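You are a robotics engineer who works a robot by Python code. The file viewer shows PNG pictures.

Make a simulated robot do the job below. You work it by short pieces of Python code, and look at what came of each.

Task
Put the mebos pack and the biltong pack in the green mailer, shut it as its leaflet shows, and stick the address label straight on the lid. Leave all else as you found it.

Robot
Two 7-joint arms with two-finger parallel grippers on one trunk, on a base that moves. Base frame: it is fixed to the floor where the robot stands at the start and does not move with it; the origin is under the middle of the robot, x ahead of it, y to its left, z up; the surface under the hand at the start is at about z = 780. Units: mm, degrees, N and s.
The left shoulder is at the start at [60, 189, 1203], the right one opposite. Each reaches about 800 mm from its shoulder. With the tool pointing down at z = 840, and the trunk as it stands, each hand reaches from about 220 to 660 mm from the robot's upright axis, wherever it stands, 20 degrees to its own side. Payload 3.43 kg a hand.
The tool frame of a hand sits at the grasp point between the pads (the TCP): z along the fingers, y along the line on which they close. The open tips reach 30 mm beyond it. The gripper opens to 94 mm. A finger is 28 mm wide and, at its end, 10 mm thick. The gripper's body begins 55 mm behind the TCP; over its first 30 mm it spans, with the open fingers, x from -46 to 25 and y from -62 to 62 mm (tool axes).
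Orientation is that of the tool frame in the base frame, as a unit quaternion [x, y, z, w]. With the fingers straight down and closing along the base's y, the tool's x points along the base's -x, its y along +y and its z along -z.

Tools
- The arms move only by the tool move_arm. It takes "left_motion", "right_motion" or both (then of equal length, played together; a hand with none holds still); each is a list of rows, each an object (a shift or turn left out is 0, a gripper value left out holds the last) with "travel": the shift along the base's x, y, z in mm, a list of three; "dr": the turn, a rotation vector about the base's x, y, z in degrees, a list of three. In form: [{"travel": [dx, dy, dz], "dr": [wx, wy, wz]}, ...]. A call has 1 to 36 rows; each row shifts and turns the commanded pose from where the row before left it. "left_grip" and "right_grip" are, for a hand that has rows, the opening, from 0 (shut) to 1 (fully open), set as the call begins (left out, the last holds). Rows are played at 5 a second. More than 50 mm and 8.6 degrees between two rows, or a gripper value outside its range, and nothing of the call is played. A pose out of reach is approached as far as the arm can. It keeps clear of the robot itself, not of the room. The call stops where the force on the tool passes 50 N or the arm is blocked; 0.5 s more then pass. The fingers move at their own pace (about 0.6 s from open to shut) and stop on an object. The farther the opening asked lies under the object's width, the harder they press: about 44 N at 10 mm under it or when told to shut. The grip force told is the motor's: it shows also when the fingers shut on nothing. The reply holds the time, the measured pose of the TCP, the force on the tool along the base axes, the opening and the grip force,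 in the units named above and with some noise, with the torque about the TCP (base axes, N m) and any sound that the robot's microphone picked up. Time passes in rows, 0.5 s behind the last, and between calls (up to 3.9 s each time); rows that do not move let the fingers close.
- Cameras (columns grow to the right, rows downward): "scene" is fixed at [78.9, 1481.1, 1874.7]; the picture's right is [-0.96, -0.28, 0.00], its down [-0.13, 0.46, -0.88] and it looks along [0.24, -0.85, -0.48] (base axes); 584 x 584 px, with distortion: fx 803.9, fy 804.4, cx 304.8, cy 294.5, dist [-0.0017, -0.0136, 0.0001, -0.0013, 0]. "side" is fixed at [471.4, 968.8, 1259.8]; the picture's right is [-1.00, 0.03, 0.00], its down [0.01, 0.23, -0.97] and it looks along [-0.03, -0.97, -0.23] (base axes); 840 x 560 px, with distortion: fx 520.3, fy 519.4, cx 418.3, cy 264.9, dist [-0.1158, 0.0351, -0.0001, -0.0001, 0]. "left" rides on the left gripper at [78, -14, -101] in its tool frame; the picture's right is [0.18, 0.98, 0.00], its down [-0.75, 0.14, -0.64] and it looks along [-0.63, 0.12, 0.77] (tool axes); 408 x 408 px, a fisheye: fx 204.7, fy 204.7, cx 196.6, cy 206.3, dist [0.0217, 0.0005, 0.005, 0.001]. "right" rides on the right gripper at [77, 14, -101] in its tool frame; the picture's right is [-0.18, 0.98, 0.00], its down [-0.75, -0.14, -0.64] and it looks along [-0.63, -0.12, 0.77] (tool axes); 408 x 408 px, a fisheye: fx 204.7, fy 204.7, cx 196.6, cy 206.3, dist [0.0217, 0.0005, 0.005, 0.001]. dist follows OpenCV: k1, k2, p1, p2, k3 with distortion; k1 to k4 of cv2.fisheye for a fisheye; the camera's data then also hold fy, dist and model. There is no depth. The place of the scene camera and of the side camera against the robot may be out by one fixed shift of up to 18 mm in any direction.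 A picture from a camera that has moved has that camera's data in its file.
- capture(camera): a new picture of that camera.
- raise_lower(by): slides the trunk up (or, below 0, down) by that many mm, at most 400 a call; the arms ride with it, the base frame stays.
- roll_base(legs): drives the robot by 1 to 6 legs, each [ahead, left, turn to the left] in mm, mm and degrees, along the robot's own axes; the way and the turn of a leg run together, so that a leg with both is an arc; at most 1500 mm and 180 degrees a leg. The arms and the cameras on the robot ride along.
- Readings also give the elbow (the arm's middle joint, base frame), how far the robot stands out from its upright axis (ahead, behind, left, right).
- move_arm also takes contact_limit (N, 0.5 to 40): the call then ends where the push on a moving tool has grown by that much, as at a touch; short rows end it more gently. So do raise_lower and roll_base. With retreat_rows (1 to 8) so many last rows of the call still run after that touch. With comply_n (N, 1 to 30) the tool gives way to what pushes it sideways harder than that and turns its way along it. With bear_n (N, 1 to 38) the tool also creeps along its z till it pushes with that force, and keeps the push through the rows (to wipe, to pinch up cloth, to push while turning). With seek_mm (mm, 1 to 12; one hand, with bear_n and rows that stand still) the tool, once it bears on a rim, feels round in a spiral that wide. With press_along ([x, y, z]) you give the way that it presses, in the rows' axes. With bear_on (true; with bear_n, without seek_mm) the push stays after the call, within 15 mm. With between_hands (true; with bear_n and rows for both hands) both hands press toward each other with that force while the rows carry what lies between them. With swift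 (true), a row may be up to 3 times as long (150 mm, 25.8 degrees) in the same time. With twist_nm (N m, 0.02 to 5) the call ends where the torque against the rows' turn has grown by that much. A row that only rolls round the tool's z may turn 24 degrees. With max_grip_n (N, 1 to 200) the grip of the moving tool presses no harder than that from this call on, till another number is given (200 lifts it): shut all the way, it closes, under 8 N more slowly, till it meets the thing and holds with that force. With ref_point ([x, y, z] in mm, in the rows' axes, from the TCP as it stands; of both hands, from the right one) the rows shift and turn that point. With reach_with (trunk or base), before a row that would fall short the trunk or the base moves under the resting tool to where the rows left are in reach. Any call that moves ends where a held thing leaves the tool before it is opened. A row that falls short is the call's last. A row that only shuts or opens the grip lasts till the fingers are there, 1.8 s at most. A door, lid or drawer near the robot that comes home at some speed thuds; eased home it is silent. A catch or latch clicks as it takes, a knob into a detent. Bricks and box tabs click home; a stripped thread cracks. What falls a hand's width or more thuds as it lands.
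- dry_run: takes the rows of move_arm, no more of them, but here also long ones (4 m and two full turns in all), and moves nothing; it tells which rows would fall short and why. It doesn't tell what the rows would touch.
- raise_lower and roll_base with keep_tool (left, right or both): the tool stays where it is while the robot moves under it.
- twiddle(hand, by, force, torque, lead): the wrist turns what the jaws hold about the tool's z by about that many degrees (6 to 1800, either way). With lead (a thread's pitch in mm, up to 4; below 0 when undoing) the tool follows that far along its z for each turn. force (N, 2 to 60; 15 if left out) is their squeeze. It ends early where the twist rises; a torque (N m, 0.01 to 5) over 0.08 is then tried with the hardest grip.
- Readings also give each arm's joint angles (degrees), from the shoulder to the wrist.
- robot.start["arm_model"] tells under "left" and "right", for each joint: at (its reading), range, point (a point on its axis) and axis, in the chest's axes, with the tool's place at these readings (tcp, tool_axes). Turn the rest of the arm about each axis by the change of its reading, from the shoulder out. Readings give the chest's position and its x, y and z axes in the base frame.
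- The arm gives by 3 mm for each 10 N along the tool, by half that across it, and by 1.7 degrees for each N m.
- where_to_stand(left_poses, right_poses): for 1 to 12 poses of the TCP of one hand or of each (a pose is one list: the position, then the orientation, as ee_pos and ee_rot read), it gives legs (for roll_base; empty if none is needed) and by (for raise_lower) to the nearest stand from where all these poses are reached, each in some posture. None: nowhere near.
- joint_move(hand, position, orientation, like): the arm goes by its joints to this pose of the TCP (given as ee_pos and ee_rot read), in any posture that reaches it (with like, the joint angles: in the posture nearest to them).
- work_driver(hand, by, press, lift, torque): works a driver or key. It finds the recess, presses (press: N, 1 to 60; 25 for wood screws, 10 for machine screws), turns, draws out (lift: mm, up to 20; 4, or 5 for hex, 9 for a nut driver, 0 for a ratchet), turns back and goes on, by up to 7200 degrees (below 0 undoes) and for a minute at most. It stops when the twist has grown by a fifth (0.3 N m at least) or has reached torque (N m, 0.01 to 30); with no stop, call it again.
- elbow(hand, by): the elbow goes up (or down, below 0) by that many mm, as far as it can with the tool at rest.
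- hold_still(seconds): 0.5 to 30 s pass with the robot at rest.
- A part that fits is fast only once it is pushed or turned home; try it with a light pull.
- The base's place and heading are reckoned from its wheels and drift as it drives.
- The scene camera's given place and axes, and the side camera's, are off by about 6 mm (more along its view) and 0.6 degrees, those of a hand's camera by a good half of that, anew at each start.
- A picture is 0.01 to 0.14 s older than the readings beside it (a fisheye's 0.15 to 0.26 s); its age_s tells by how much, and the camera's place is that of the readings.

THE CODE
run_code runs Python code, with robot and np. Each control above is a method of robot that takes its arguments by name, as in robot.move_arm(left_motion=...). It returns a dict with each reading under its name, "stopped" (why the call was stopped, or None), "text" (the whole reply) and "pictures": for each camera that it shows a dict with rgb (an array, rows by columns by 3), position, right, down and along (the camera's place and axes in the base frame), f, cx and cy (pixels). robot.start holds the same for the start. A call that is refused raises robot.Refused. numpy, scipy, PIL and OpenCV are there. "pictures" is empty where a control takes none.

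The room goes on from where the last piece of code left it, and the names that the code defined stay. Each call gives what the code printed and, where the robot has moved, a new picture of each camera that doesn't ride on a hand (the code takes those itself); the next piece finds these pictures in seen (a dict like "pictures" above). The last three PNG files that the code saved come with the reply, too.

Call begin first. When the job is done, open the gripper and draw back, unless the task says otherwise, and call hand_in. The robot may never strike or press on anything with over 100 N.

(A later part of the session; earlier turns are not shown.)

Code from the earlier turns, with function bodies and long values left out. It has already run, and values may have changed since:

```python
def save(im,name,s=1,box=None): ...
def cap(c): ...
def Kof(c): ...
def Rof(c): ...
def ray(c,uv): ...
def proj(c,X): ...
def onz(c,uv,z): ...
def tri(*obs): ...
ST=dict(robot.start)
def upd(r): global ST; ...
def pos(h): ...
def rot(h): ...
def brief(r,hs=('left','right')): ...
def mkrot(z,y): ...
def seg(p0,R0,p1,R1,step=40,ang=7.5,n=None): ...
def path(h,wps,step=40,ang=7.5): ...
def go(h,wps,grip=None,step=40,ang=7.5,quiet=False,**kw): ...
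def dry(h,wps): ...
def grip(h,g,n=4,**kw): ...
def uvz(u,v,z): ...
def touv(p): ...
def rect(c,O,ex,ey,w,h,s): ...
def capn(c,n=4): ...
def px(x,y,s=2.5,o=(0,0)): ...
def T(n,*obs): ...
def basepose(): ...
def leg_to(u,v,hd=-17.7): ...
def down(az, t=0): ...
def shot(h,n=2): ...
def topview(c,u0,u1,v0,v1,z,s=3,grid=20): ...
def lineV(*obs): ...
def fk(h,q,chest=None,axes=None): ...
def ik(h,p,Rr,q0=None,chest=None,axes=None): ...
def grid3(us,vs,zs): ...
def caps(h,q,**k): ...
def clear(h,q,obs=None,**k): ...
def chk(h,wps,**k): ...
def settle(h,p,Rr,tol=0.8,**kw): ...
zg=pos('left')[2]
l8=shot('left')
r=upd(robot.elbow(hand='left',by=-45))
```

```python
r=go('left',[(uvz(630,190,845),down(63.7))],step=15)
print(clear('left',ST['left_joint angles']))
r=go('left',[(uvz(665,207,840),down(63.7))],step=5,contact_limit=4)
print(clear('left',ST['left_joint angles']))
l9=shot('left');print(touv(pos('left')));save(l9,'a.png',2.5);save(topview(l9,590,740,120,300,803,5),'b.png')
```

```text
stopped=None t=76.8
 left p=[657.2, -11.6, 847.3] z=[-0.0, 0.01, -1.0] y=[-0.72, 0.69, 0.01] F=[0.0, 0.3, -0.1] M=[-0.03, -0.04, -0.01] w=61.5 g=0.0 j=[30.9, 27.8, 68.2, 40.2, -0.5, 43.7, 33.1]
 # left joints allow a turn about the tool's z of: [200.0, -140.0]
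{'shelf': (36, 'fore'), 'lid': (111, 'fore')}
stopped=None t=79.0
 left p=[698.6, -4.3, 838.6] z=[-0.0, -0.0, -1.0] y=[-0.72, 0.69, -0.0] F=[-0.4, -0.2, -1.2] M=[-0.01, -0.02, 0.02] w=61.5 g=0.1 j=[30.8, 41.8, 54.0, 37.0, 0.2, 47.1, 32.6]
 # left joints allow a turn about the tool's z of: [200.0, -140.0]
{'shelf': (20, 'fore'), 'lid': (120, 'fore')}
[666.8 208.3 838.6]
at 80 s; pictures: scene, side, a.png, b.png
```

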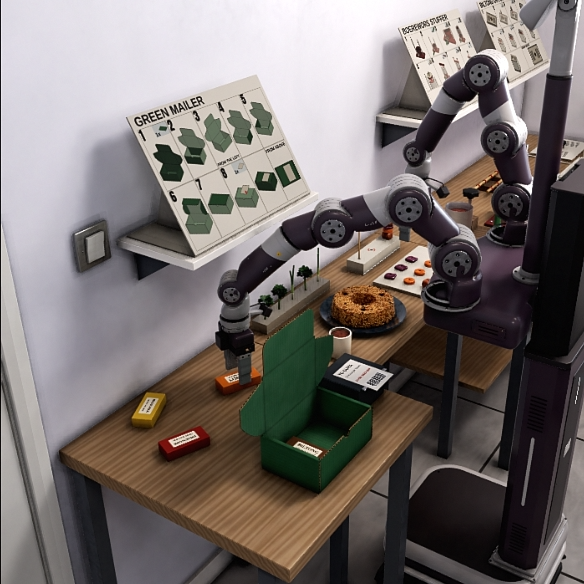

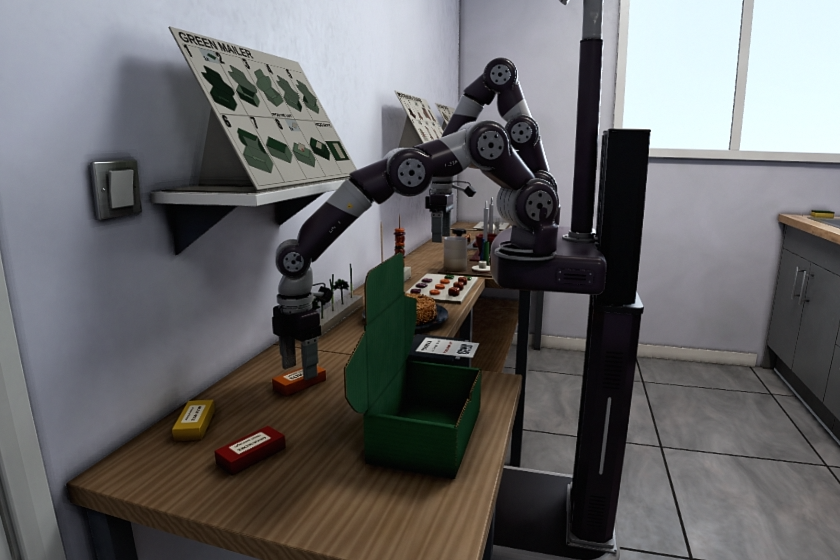

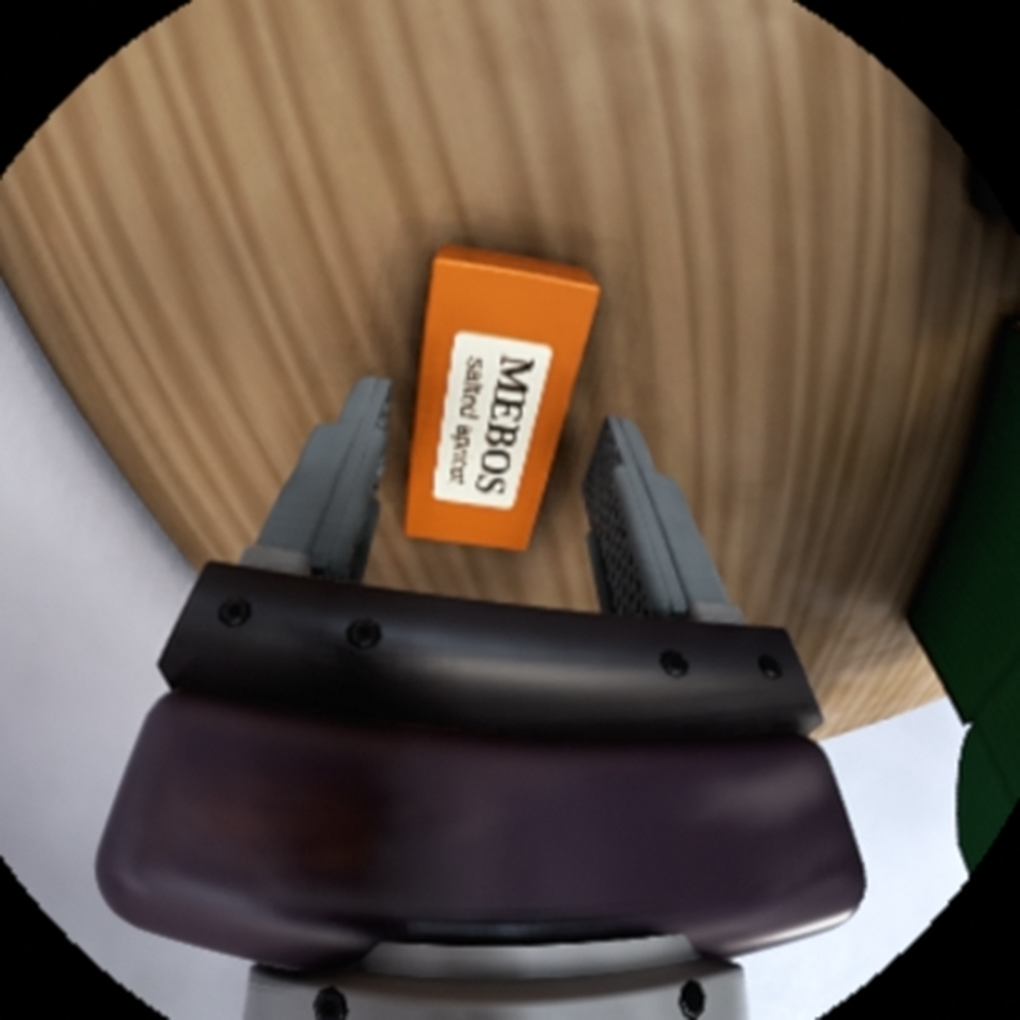

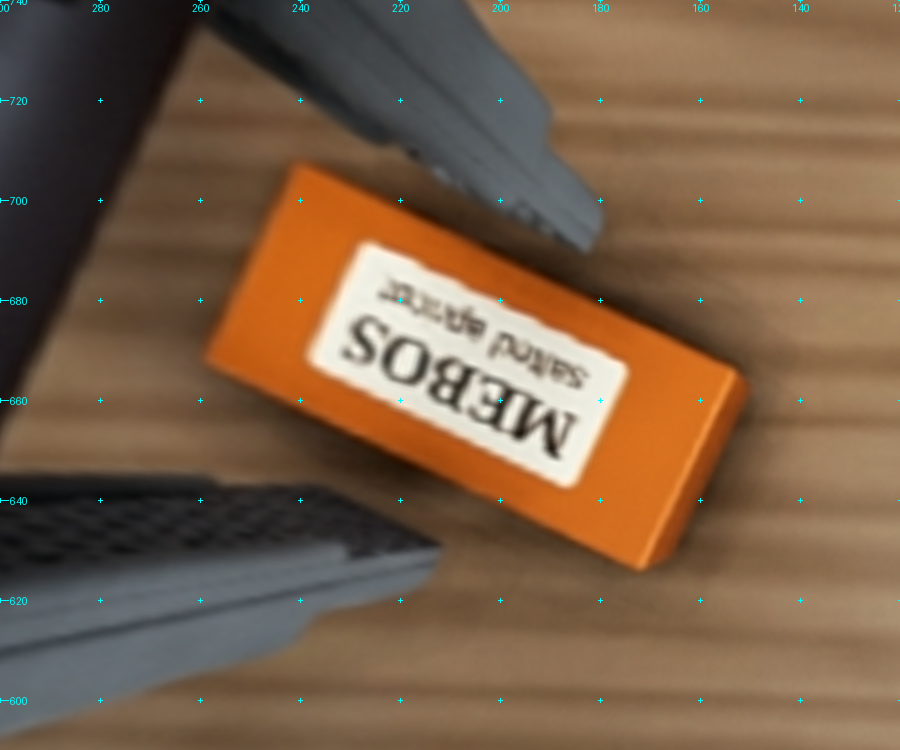

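```python
r=go('left',[(uvz(667,206.5,813.5),down(64))],step=5,contact_limit=4)
r=grip('left',0,n=7,max_grip_n=15)
zg=pos('left')[2]
r=go('left',[(uvz(660,203,830),down(64)),(uvz(585,165,865),down(64))],step=15)
print(clear('left',ST['left_joint angles']))
if not r['stopped']:
    r=upd(robot.raise_lower(by=90,keep_tool='both'));brief(r,('left',));print(clear('left',ST['left_joint angles']))
    r=go('left',[(uvz(550,70,945),down(45)),(uvz(510,55,990),down(15))],step=30,ang=6)
    print(clear('left',ST['left_joint angles']))
    chk('left',[(uvz(375,70,985),down(0)),(uvz(362,200,960),down(0)),(uvz(370,285,920),down(0)),(uvz(379,285,816),down(0))])
```

```text
stopped=None t=81.1
 left p=[698.5, -5.1, 814.4] z=[-0.0, -0.0, -1.0] y=[-0.72, 0.69, -0.0] F=[-0.4, -0.6, 0.5] M=[0.01, 0.02, -0.01] w=61.5 g=0.1 j=[30.7, 45.7, 53.5, 35.6, 0.2, 45.1, 32.7]
 # left joints allow a turn about the tool's z of: [200.0, -140.0]
stopped=None t=83.9
 left p=[698.3, -5.6, 814.0] z=[0.0, -0.0, -1.0] y=[-0.72, 0.69, -0.0] F=[-0.3, -0.4, 0.8] M=[0.03, -0.07, -0.01] w=45.4 g=11.8 j=[30.7, 45.7, 53.6, 35.7, 0.2, 44.8, 32.7]
 # left joints allow a turn about the tool's z of: [200.0, -140.0]
stopped=None t=86.3
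 left p=[604.5, -21.0, 864.2] z=[0.0, -0.0, -1.0] y=[-0.73, 0.69, -0.0] F=[-0.6, -0.8, -0.2] M=[-0.02, 0.0, 0.0] w=45.4 g=12.6 j=[31.4, 14.3, 70.5, 59.1, 0.3, 35.9, 32.4]
 # left joints allow a turn about the tool's z of: [200.0, -140.0]
{'shelf': (55, 'fore'), 'lid': (73, 'body')}
stopped=None t=88.1
 left p=[604.8, -21.0, 863.7] z=[0.0, 0.0, -1.0] y=[-0.73, 0.69, 0.0] F=[0.7, 0.6, -0.1] M=[-0.03, 0.05, 0.02] w=45.4 g=12.1 j=[31.4, 31.4, 70.5, 50.1, 0.4, 27.8, 32.3]
{'shelf': (47, 'fore'), 'lid': (74, 'body')}
stopped=None t=91.5
 left p=[501.4, -101.5, 993.0] z=[-0.0, -0.0, -1.0] y=[0.05, 1.0, -0.0] F=[0.6, -0.6, -0.5] M=[0.01, -0.01, -0.01] w=45.4 g=12.3 j=[20.0, -7.4, 67.3, 96.6, 0.3, 23.5, -5.6]
 # left joints allow a turn about the tool's z of: [160.0, -170.0]
{'shelf': (78, 'wrist'), 'lid': (84, 'body')}
[375.  70. 985.] [ 41.4 -18.   68.4 122.1  -0.2   7.5 -41.4] 0.0 {'shelf': (212, 'wrist'), 'lid': (68, 'body')}
[362. 200. 960.] [ 65.1   1.9  64.3  99.7  -0.1  14.  -65.1] 0.0 {'shelf': (225, 'wrist'), 'lid': (38, 'body')}
[370. 285. 920.] [ 69.8  22.2  57.9  80.3  -0.1  19.6 -69.9] 0.0 {'shelf': (220, 'wrist'), 'lid': (28, 'wrist')}
[379. 285. 816.] [ 68.4  43.4  57.9  66.5  -0.1  12.1 -68.5] 0.0 {'shelf': (228, 'fore'), 'lid': (19, 'wrist')}
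at 92 s; pictures: scene, side
```

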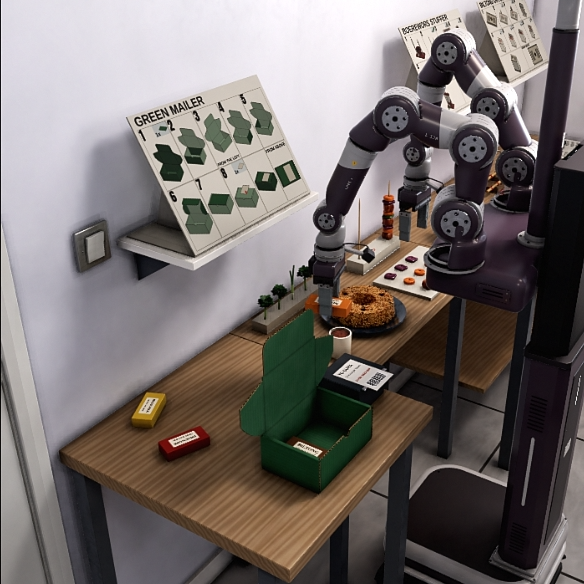

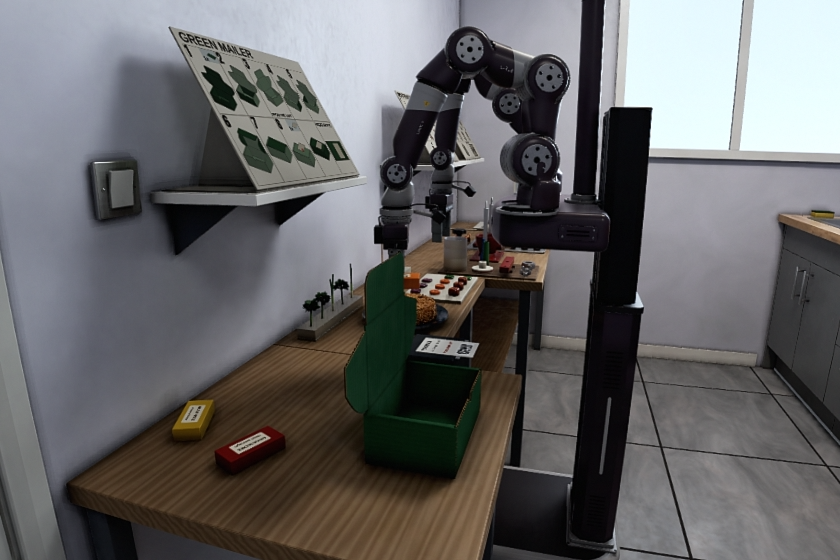

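```python
r=go('left',[(uvz(380,80,975),down(0)),(uvz(362,200,960),down(0)),(uvz(370,282,920),down(0)),(uvz(379,282,838),down(0))],step=25,ang=6)
if not r['stopped']:
    r=go('left',[(uvz(379,282,810),down(0))],step=3,contact_limit=2.5)
    print(touv(pos('left')),zg)
if abs(pos('left')[2]-zg-3)<2.5:
    r=grip('left',0.56,n=4)
    r=go('left',[(uvz(377,282,880),down(0)),(uvz(362,320,970),down(0))],step=20)
l10=shot('left');save(l10,'a.png',2.5);save(topview(l10,260,480,180,460,806,4),'b.png')
```

```text
stopped=None t=95.9
 left p=[447.9, 154.9, 836.1] z=[0.01, 0.0, -1.0] y=[0.3, 0.95, 0.0] F=[-0.7, 0.0, -0.6] M=[0.0, -0.02, -0.04] w=45.4 g=12.8 j=[68.2, 39.2, 56.4, 72.1, 1.2, 12.0, -69.4]
 # left joints allow a turn about the tool's z of: [100.0, -240.0]
stopped=stopped in row 8 (left hand): the force on the tool changed by as much as was asked; the commanded pose now lies on the row's line, as far along as the tool got t=98.0
 left p=[447.6, 152.9, 817.3] z=[0.0, -0.0, -1.0] y=[0.3, 0.95, -0.0] F=[1.1, -0.3, 0.9] M=[-0.08, 0.08, 0.06] w=45.4 g=12.3 j=[68.1, 43.3, 56.3, 69.5, 1.3, 10.8, -69.4]
 # left joints allow a turn about the tool's z of: [100.0, -240.0]
 # stopped in row 8 (left hand): the force on the tool changed by as much as was asked; the commanded pose now lies on the row's line, as far along as the tool got
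[379.9 281.7 817.3] 814.0
stopped=None t=99.8
 left p=[447.9, 152.5, 817.0] z=[0.0, -0.0, -1.0] y=[0.3, 0.95, -0.0] F=[0.9, -0.1, -0.5] M=[0.0, -0.02, -0.01] w=52.5 g=0.1 j=[68.0, 43.4, 56.2, 69.5, 1.1, 10.9, -69.1]
 # left joints allow a turn about the tool's z of: [100.0, -240.0]
stopped=None t=102.1
 left p=[444.4, 193.4, 971.6] z=[-0.01, 0.0, -1.0] y=[0.3, 0.95, 0.0] F=[-0.3, -0.1, 0.0] M=[0.03, -0.07, -0.02] w=52.5 g=0.0 j=[72.0, 20.6, 48.5, 82.6, -1.0, 28.3, -71.1]
 # left joints allow a turn about the tool's z of: [100.0, -240.0]
at 103 s; pictures: scene, side, a.png, b.png
```

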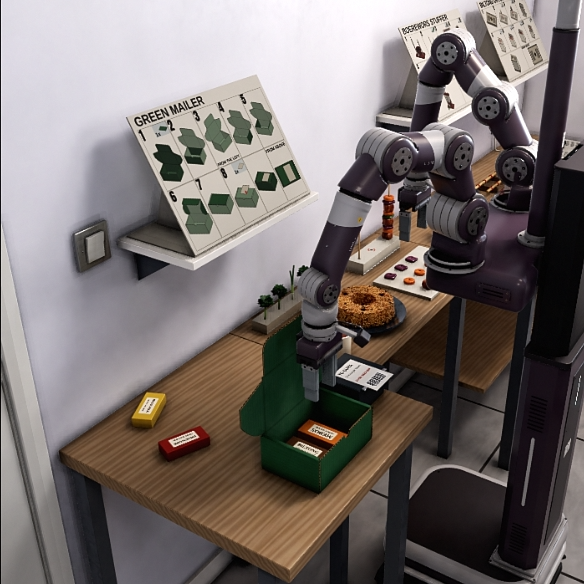

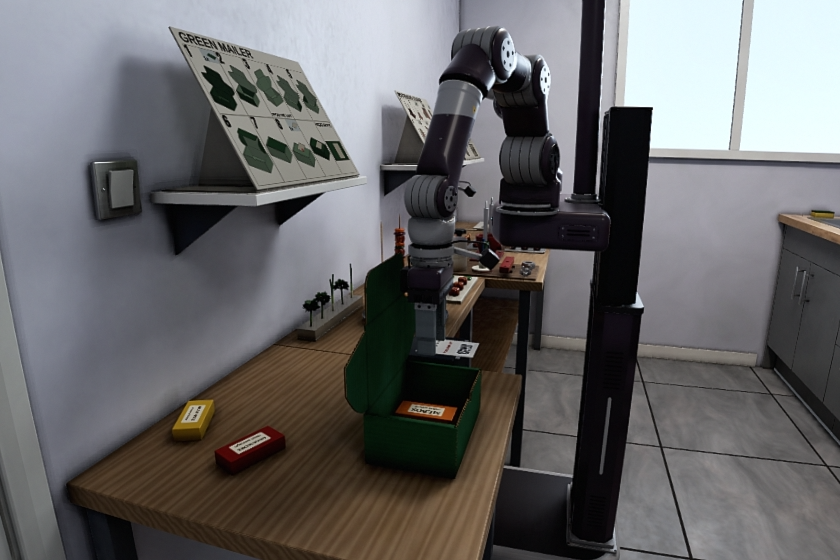

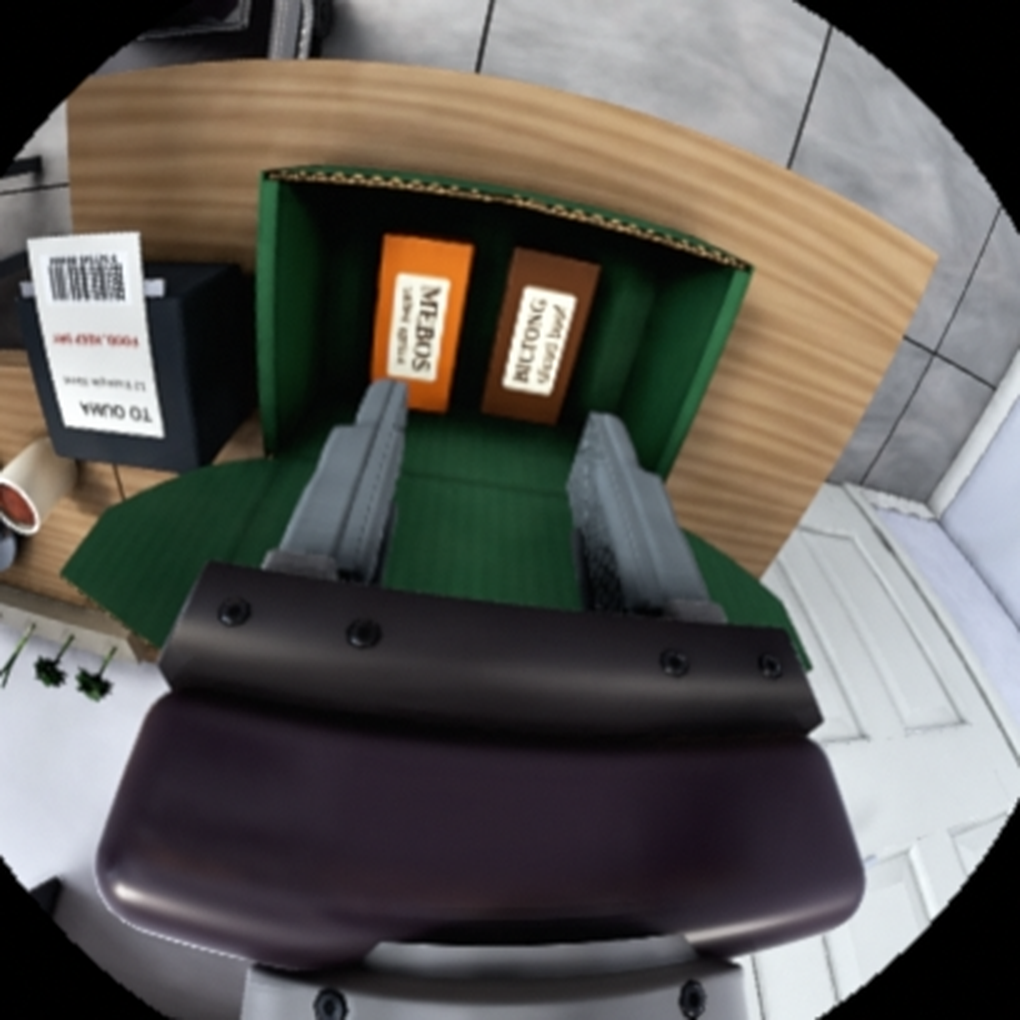

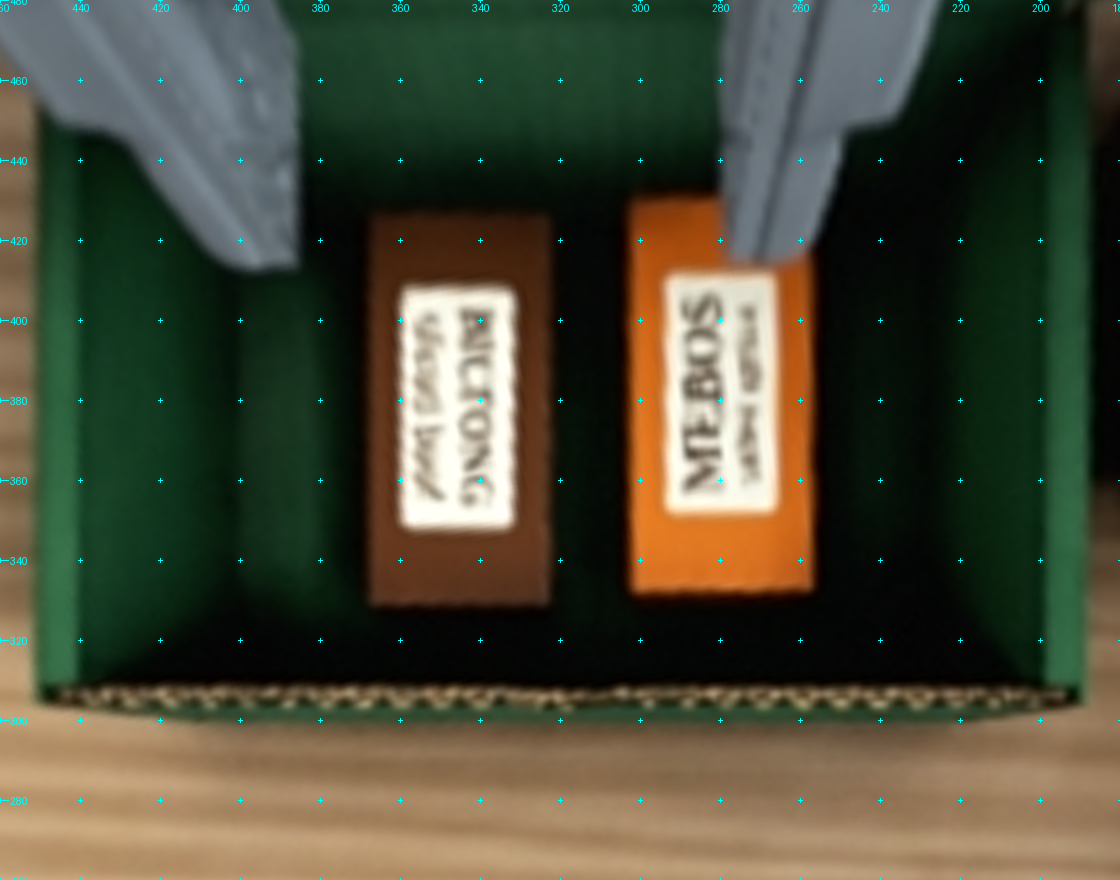

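```python
r=go('left',[(uvz(362,200,975),down(0)),(uvz(385,80,985),down(0)),(uvz(490,0,1010),down(0))],step=35,grip=1)
r=upd(robot.raise_lower(by=140));brief(r)
leg_to(-110,-230);leg_to(-110,318);r=leg_to(-80,318)
brief(r);print(touv(pos('left')),touv(pos('right')),touv(r['chest position']))
```

```text
stopped=None t=106.0
 left p=[464.0, -150.3, 1010.2] z=[0.0, 0.0, -1.0] y=[0.31, 0.95, 0.0] F=[-0.3, -0.2, -0.5] M=[0.01, 0.0, 0.03] w=93.4 g=0.0 j=[8.9, -0.7, 47.8, 118.7, -0.2, 14.2, -9.2]
 # left joints allow a turn about the tool's z of: [160.0, -180.0]
stopped=None t=108.2
 left p=[462.9, -150.4, 1149.4] z=[0.0, 0.0, -1.0] y=[0.31, 0.95, 0.0] F=[0.5, 0.3, 0.0] M=[0.03, 0.03, -0.02] w=93.4 g=0.0 j=[8.9, -0.4, 46.7, 119.5, -0.2, 14.1, -9.2]
 right p=[375.7, -536.5, 1151.6] z=[0.0, 0.0, -1.0] y=[0.3, 0.95, 0.0] F=[-0.3, 0.4, 0.2] M=[-0.03, -0.01, -0.01] w=93.7 g=0.1 j=[-4.1, 29.2, 4.0, 138.0, 1.0, 8.7, 3.2]
base uv [-117.6 -226.8    0. ] -18.3 None []
base uv [-106.5  351.6    0. ] -18.4 None []
base uv [-74.7 315.6   0. ] -17.8 None []
stopped=None t=115.1
 left p=[378.0, 447.4, 1151.6] z=[0.0, 0.0, -1.0] y=[0.31, 0.95, 0.0] F=[0.2, -0.1, -0.1] M=[0.03, 0.02, 0.03] w=93.4 g=0.0 j=[9.0, -0.6, 46.7, 119.6, -0.1, 14.0, -9.3]
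 right p=[287.3, 61.6, 1148.5] z=[-0.0, 0.01, -1.0] y=[0.31, 0.95, 0.01] F=[0.0, -0.1, -0.1] M=[0.02, 0.01, 0.03] w=93.7 g=0.1 j=[-4.0, 29.2, 3.9, 138.0, 1.1, 8.8, 3.1]
[ 224.1  541.1 1151.6] [ 255.   146.  1148.5] [ -72.2  315.7 1366.8]
at 115 s; pictures: scene, side
```

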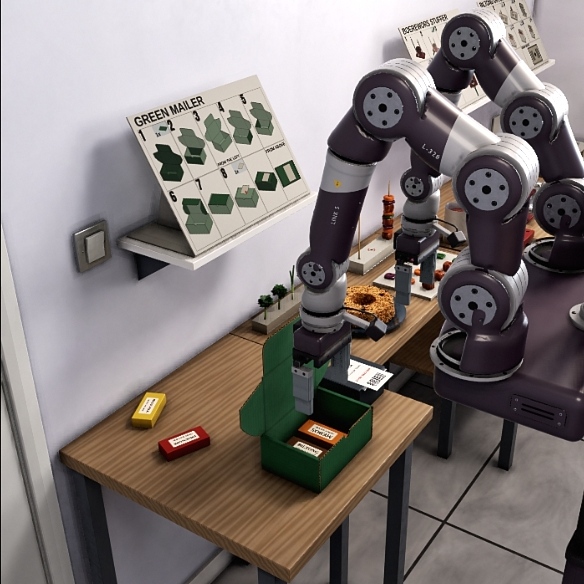

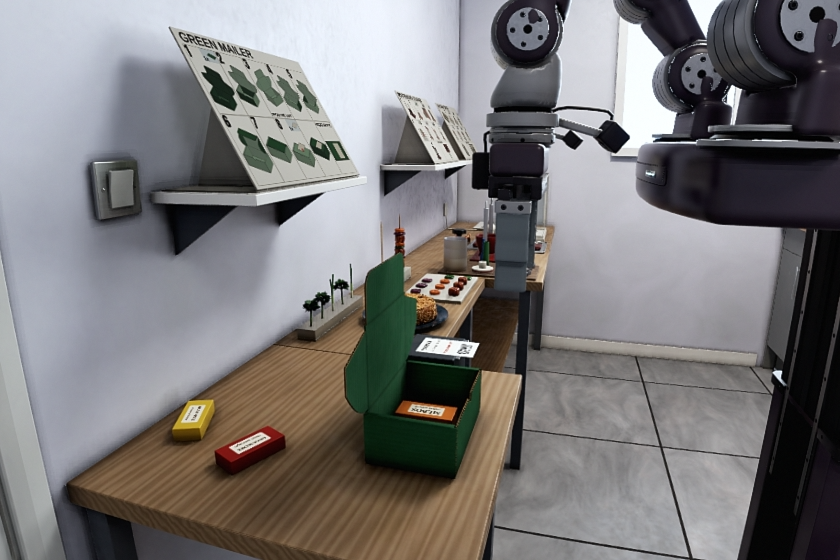

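```python
r=upd(robot.raise_lower(by=-120))
def go2(wl,wr,gl=None,gr=None,step=35,ang=7,quiet=False,**kw):
    Lr=[];Rr=[];pl,Ql,pr,Qr=pos('left'),rot('left'),pos('right'),rot('right')
    for a,b in zip(wl,wr):
        p1=pl if a[0] is None else np.array(a[0],float);Q1=Ql if a[1] is None else a[1]
        p2=pr if b[0] is None else np.array(b[0],float);Q2=Qr if b[1] is None else b[1]
        n=max(len(seg(pl,Ql,p1,Q1,step,ang)),len(seg(pr,Qr,p2,Q2,step,ang)))
        Lr+=seg(pl,Ql,p1,Q1,n=n);Rr+=seg(pr,Qr,p2,Q2,n=n);pl,Ql,pr,Qr=p1,Q1,p2,Q2
    while Lr:
        a=dict(left_motion=Lr[:36],right_motion=Rr[:36]);Lr=Lr[36:];Rr=Rr[36:]
        if gl is not None:a['left_grip']=gl
        if gr is not None:a['right_grip']=gr
        r=upd(robot.move_arm(**a,**kw))
        if r['stopped']:break
    if not quiet or r['stopped'] or 'out of reach' in r['text']:brief(r)
    return r
def shot2(n=2):
    upd(robot.hold_still(seconds=0.8));return capn('left',n),capn('right',n)
go2([(uvz(340,430,1070),down(-15,30))],[(uvz(340,205,1070),down(15,30))])
A1,B1=shot2()
go2([(uvz(400,540,1050),down(-60,40))],[(uvz(400,95,1050),down(60,40))])
A2,B2=shot2()
save(np.hstack([A1['rgb'],B1['rgb']]),'a.png',2.2);save(np.hstack([A2['rgb'],B2['rgb']]),'b.png',2.2)
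```

```text
stopped=None t=118.9
 left p=[453.8, 312.6, 1069.7] z=[0.41, -0.26, -0.87] y=[0.53, 0.85, 0.0] F=[-0.4, -0.5, -0.7] M=[0.02, 0.0, 0.01] w=93.4 g=0.2 j=[-10.3, -13.4, 56.7, 107.2, 67.7, 1.8, -71.1]
 right p=[377.2, 91.0, 1065.9] z=[0.46, -0.03, -0.89] y=[0.07, 1.0, 0.0] F=[-0.7, -0.2, -0.2] M=[-0.01, 0.03, -0.01] w=93.7 g=0.0 j=[-10.8, 3.6, 31.9, 123.4, -14.1, -6.6, 11.2]
 # left hand out of reach, approached as far as the arm can: row 5 (row 5: joint 2 at its end (1 is at the shoulder); short by 6.0 mm and 1.0 degrees)
 # right hand out of reach, approached as far as the arm can: row 5 (row 5: joint 2 at its end (1 is at the shoulder); short by 8.0 mm and 3.0 degrees)
 # left joints allow a turn about the tool's z of: [150.0, -340.0]
 # right joints allow a turn about the tool's z of: [170.0, -330.0]
stopped=None t=122.1
 left p=[544.0, 391.1, 1047.2] z=[0.13, -0.63, -0.77] y=[0.98, 0.21, -0.0] F=[-0.8, -0.4, 0.1] M=[-0.04, 0.0, -0.01] w=93.4 g=0.1 j=[22.8, 9.5, 63.1, 70.9, 58.4, 48.5, -127.7]
 right p=[413.5, -33.8, 1051.4] z=[0.48, 0.43, -0.76] y=[-0.67, 0.74, 0.0] F=[-0.6, 0.0, 0.3] M=[0.03, 0.07, 0.0] w=93.7 g=0.1 j=[23.0, 36.4, 11.9, 106.1, -111.9, -43.8, 38.2]
 # left joints allow a turn about the tool's z of: [50.0, -310.0]
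 # right joints allow a turn about the tool's z of: [130.0, -220.0]
at 123 s; pictures: scene, side, a.png, b.png
```

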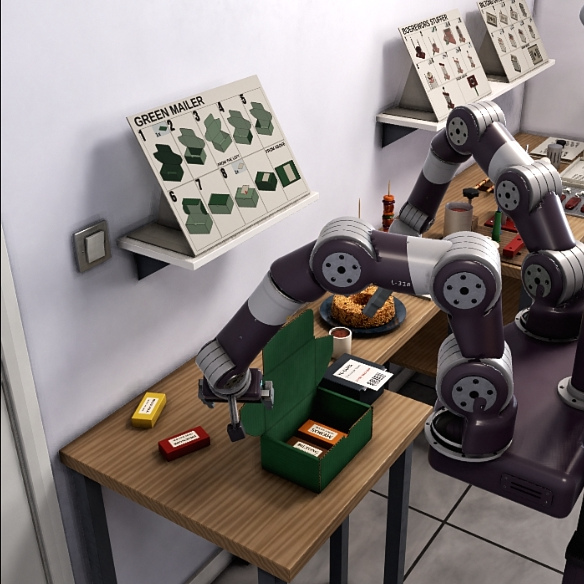

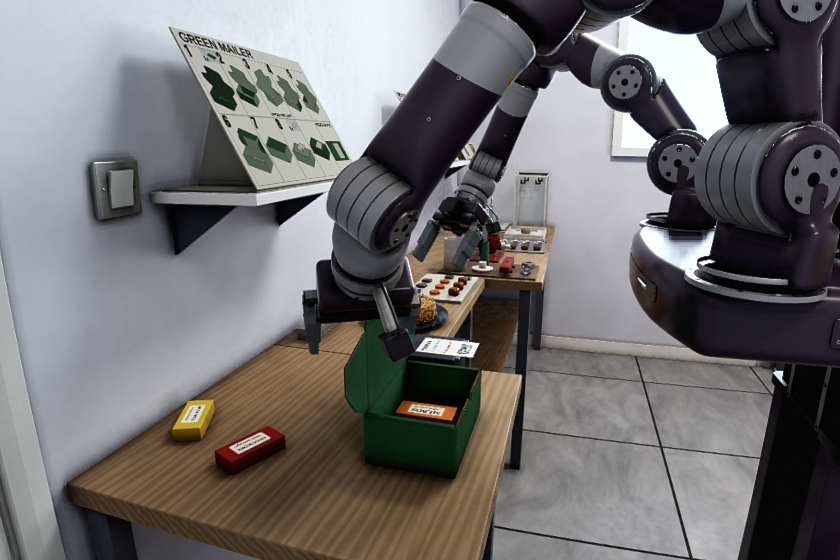

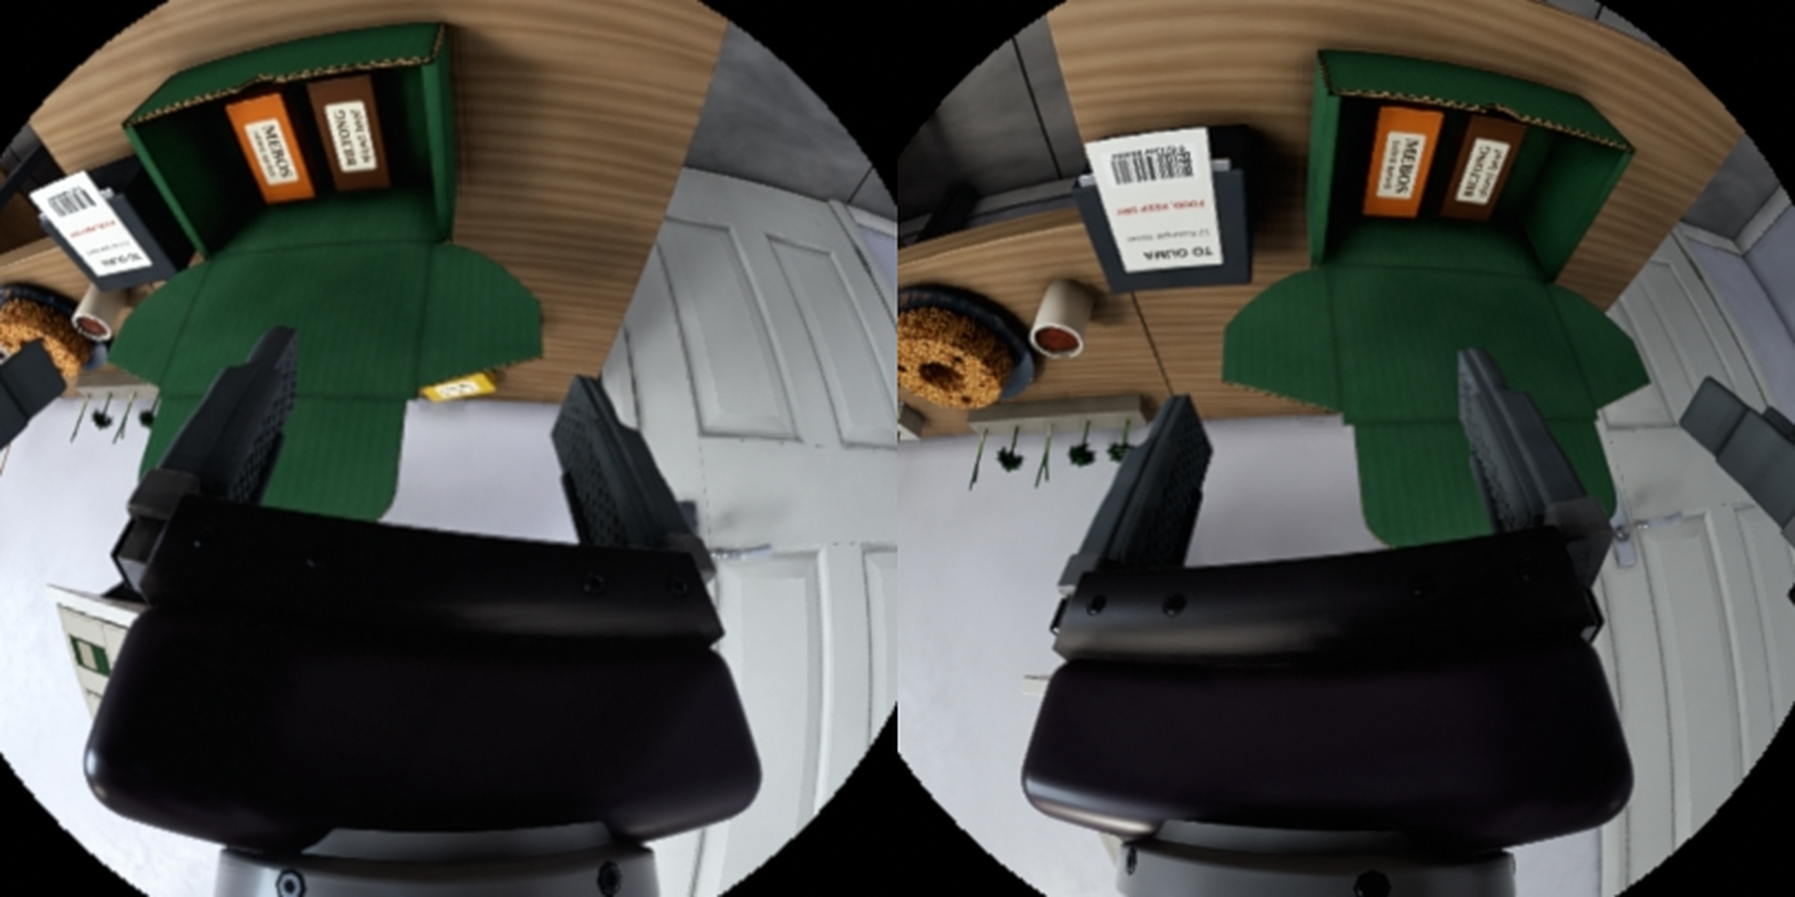

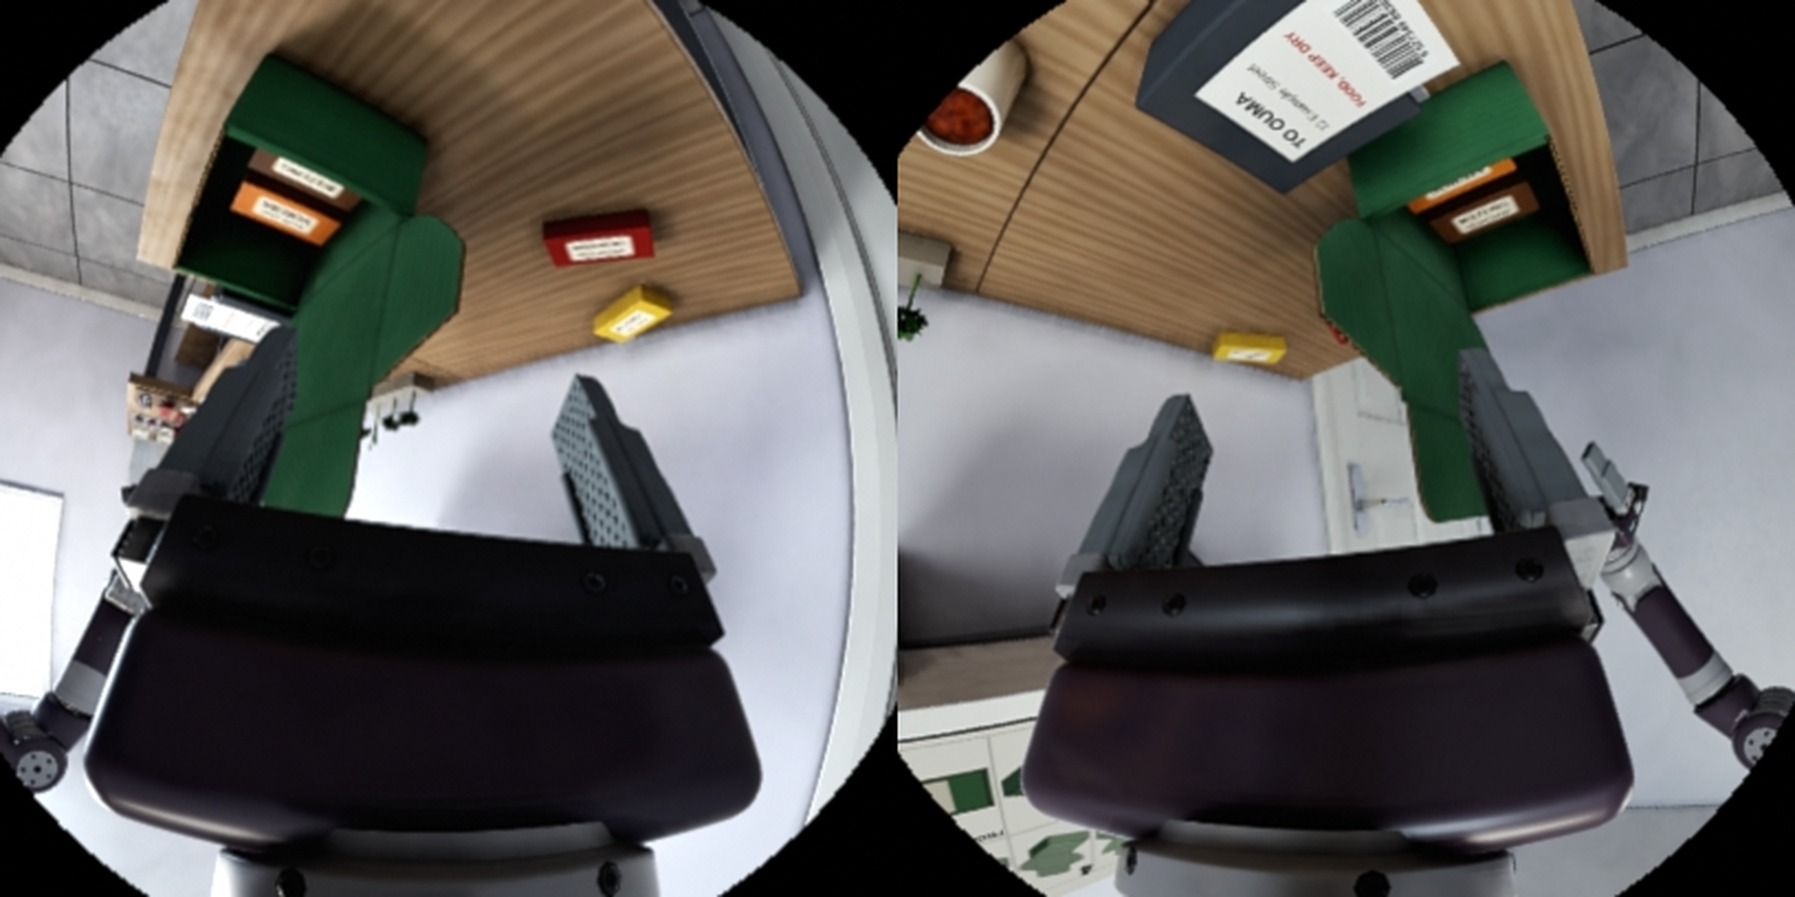

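```python
def pl_(x,y): return px(x,y,2.2)
def pr_(x,y): return px(x-897.6,y,2.2)
obs={
'FRt':[(A1,pl_(124,125)),(B1,pr_(1315,93)),(A2,pl_(175,269)),(B2,pr_(1548,135))],
'FLt':[(A1,pl_(448,62)),(B1,pr_(1635,151)),(A2,pl_(224,131)),(B2,pr_(1592,274))],
'FRb':[(A1,pl_(172,77)),(B1,pr_(1320,50)),(B2,pr_(1505,62))],
'FLb':[(A1,pl_(443,24)),(B1,pr_(1580,94)),(A2,pl_(273,55))],
'WLt':[(A1,pl_(543,357)),(B1,pr_(1649,381)),(A2,pl_(458,310))],
'WLl':[(A1,pl_(539,303)),(B1,pr_(1633,338)),(A2,pl_(465,245))],
'WRt':[(A1,pl_(107,360)),(B1,pr_(1224,381)),(B2,pr_(1323,313))],
'WRl':[(A1,pl_(124,319)),(B1,pr_(1225,328)),(B2,pr_(1316,250))],
'HL':[(A1,pl_(430,243)),(B1,pr_(1553,284)),(A2,pl_(403,218))],
'HR':[(A1,pl_(207,260)),(B1,pr_(1328,267)),(B2,pr_(1367,220))],
'TL':[(A1,pl_(417,399)),(B1,pr_(1598,420)),(A2,pl_(369,399))],
'TR':[(B1,pr_(1344,424)),(B2,pr_(1404,403))],
'labBL':[(A1,pl_(149,263)),(B1,pr_(1223,264)),(B2,pr_(1293,161))],
'labBR':[(A1,pl_(98,279)),(B1,pr_(1127,271)),(B2,pr_(1196,95))],
'labFL':[(A1,pl_(83,171)),(B1,pr_(1207,128)),(B2,pr_(1460,63))],
'labFR':[(A1,pl_(32,194)),(B1,pr_(1086,144))],
}
for k,o in obs.items(): T(k,*o)
def bright(im,g=0.6): return (255*(im/255.)**g).astype(np.uint8)
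save(bright(A1['rgb']),'a.png',5,(0,0,270,250));save(bright(B1['rgb']),'b.png',5,(70,0,360,260))
```

```text
FRt xyz [360.9 111.6 868.1] uvz [309.9 216.1 868.1] err [5.3 8.3 2.8 5.5]
FLt xyz [425.2 309.9 870.7] uvz [310.9 424.5 870.7] err [5.8 5.3 3.2 2.7]
FRb xyz [360.6 113.3 792.8] uvz [309.1 217.6 792.8] err [3.7 2.5 1.5]
FLb xyz [423.6 305.8 783.2] uvz [310.6 420.1 783.2] err [2.7 3.2 0.6]
WLt xyz [573.3 322.6 964.7] uvz [448.1 481.6 964.7] err [3.1 5.3 2.7]
WLl xyz [571.5 323.2 923.8] uvz [446.2 481.6 923.8] err [3.1 4.4 1.4]
WRt xyz [469.9  13.1 968.3] uvz [443.7 155.3 968.3] err [5.3 2.8 2.7]
WRl xyz [468.8  13.5 928.8] uvz [442.6 155.4 928.8] err [5.4 2.6 3.6]
HL xyz [546.8 257.9 871.1] uvz [442.5 411.9 871.1] err [5.6 7.7 6.1]
HR xyz [490.   77.7 871.6] uvz [443.2 223.  871.6] err [4.5 4.1 1.8]
TL xyz [549.7 253.1 998.9] uvz [446.7 408.2 998.9] err [4.  6.  2.9]
TR xyz [ 490.    78.1 1005.8] uvz [ 443.   223.4 1005.8] err [1.2 1.2]
labBL xyz [469.5   6.5 862.1] uvz [445.3 149.  862.1] err [6.  3.4 2.6]
labBR xyz [447.9 -64.  862.6] uvz [446.2  75.2 862.6] err [2.2 1.4 1.3]
labFL xyz [364.9  41.8 860.8] uvz [334.9 150.8 860.8] err [4.7 3.6 1.8]
labFR xyz [343.3 -33.1 854.5] uvz [337.1  72.8 854.5] err [3.6 3.6]
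at 123 s; pictures: a.png, b.png
```

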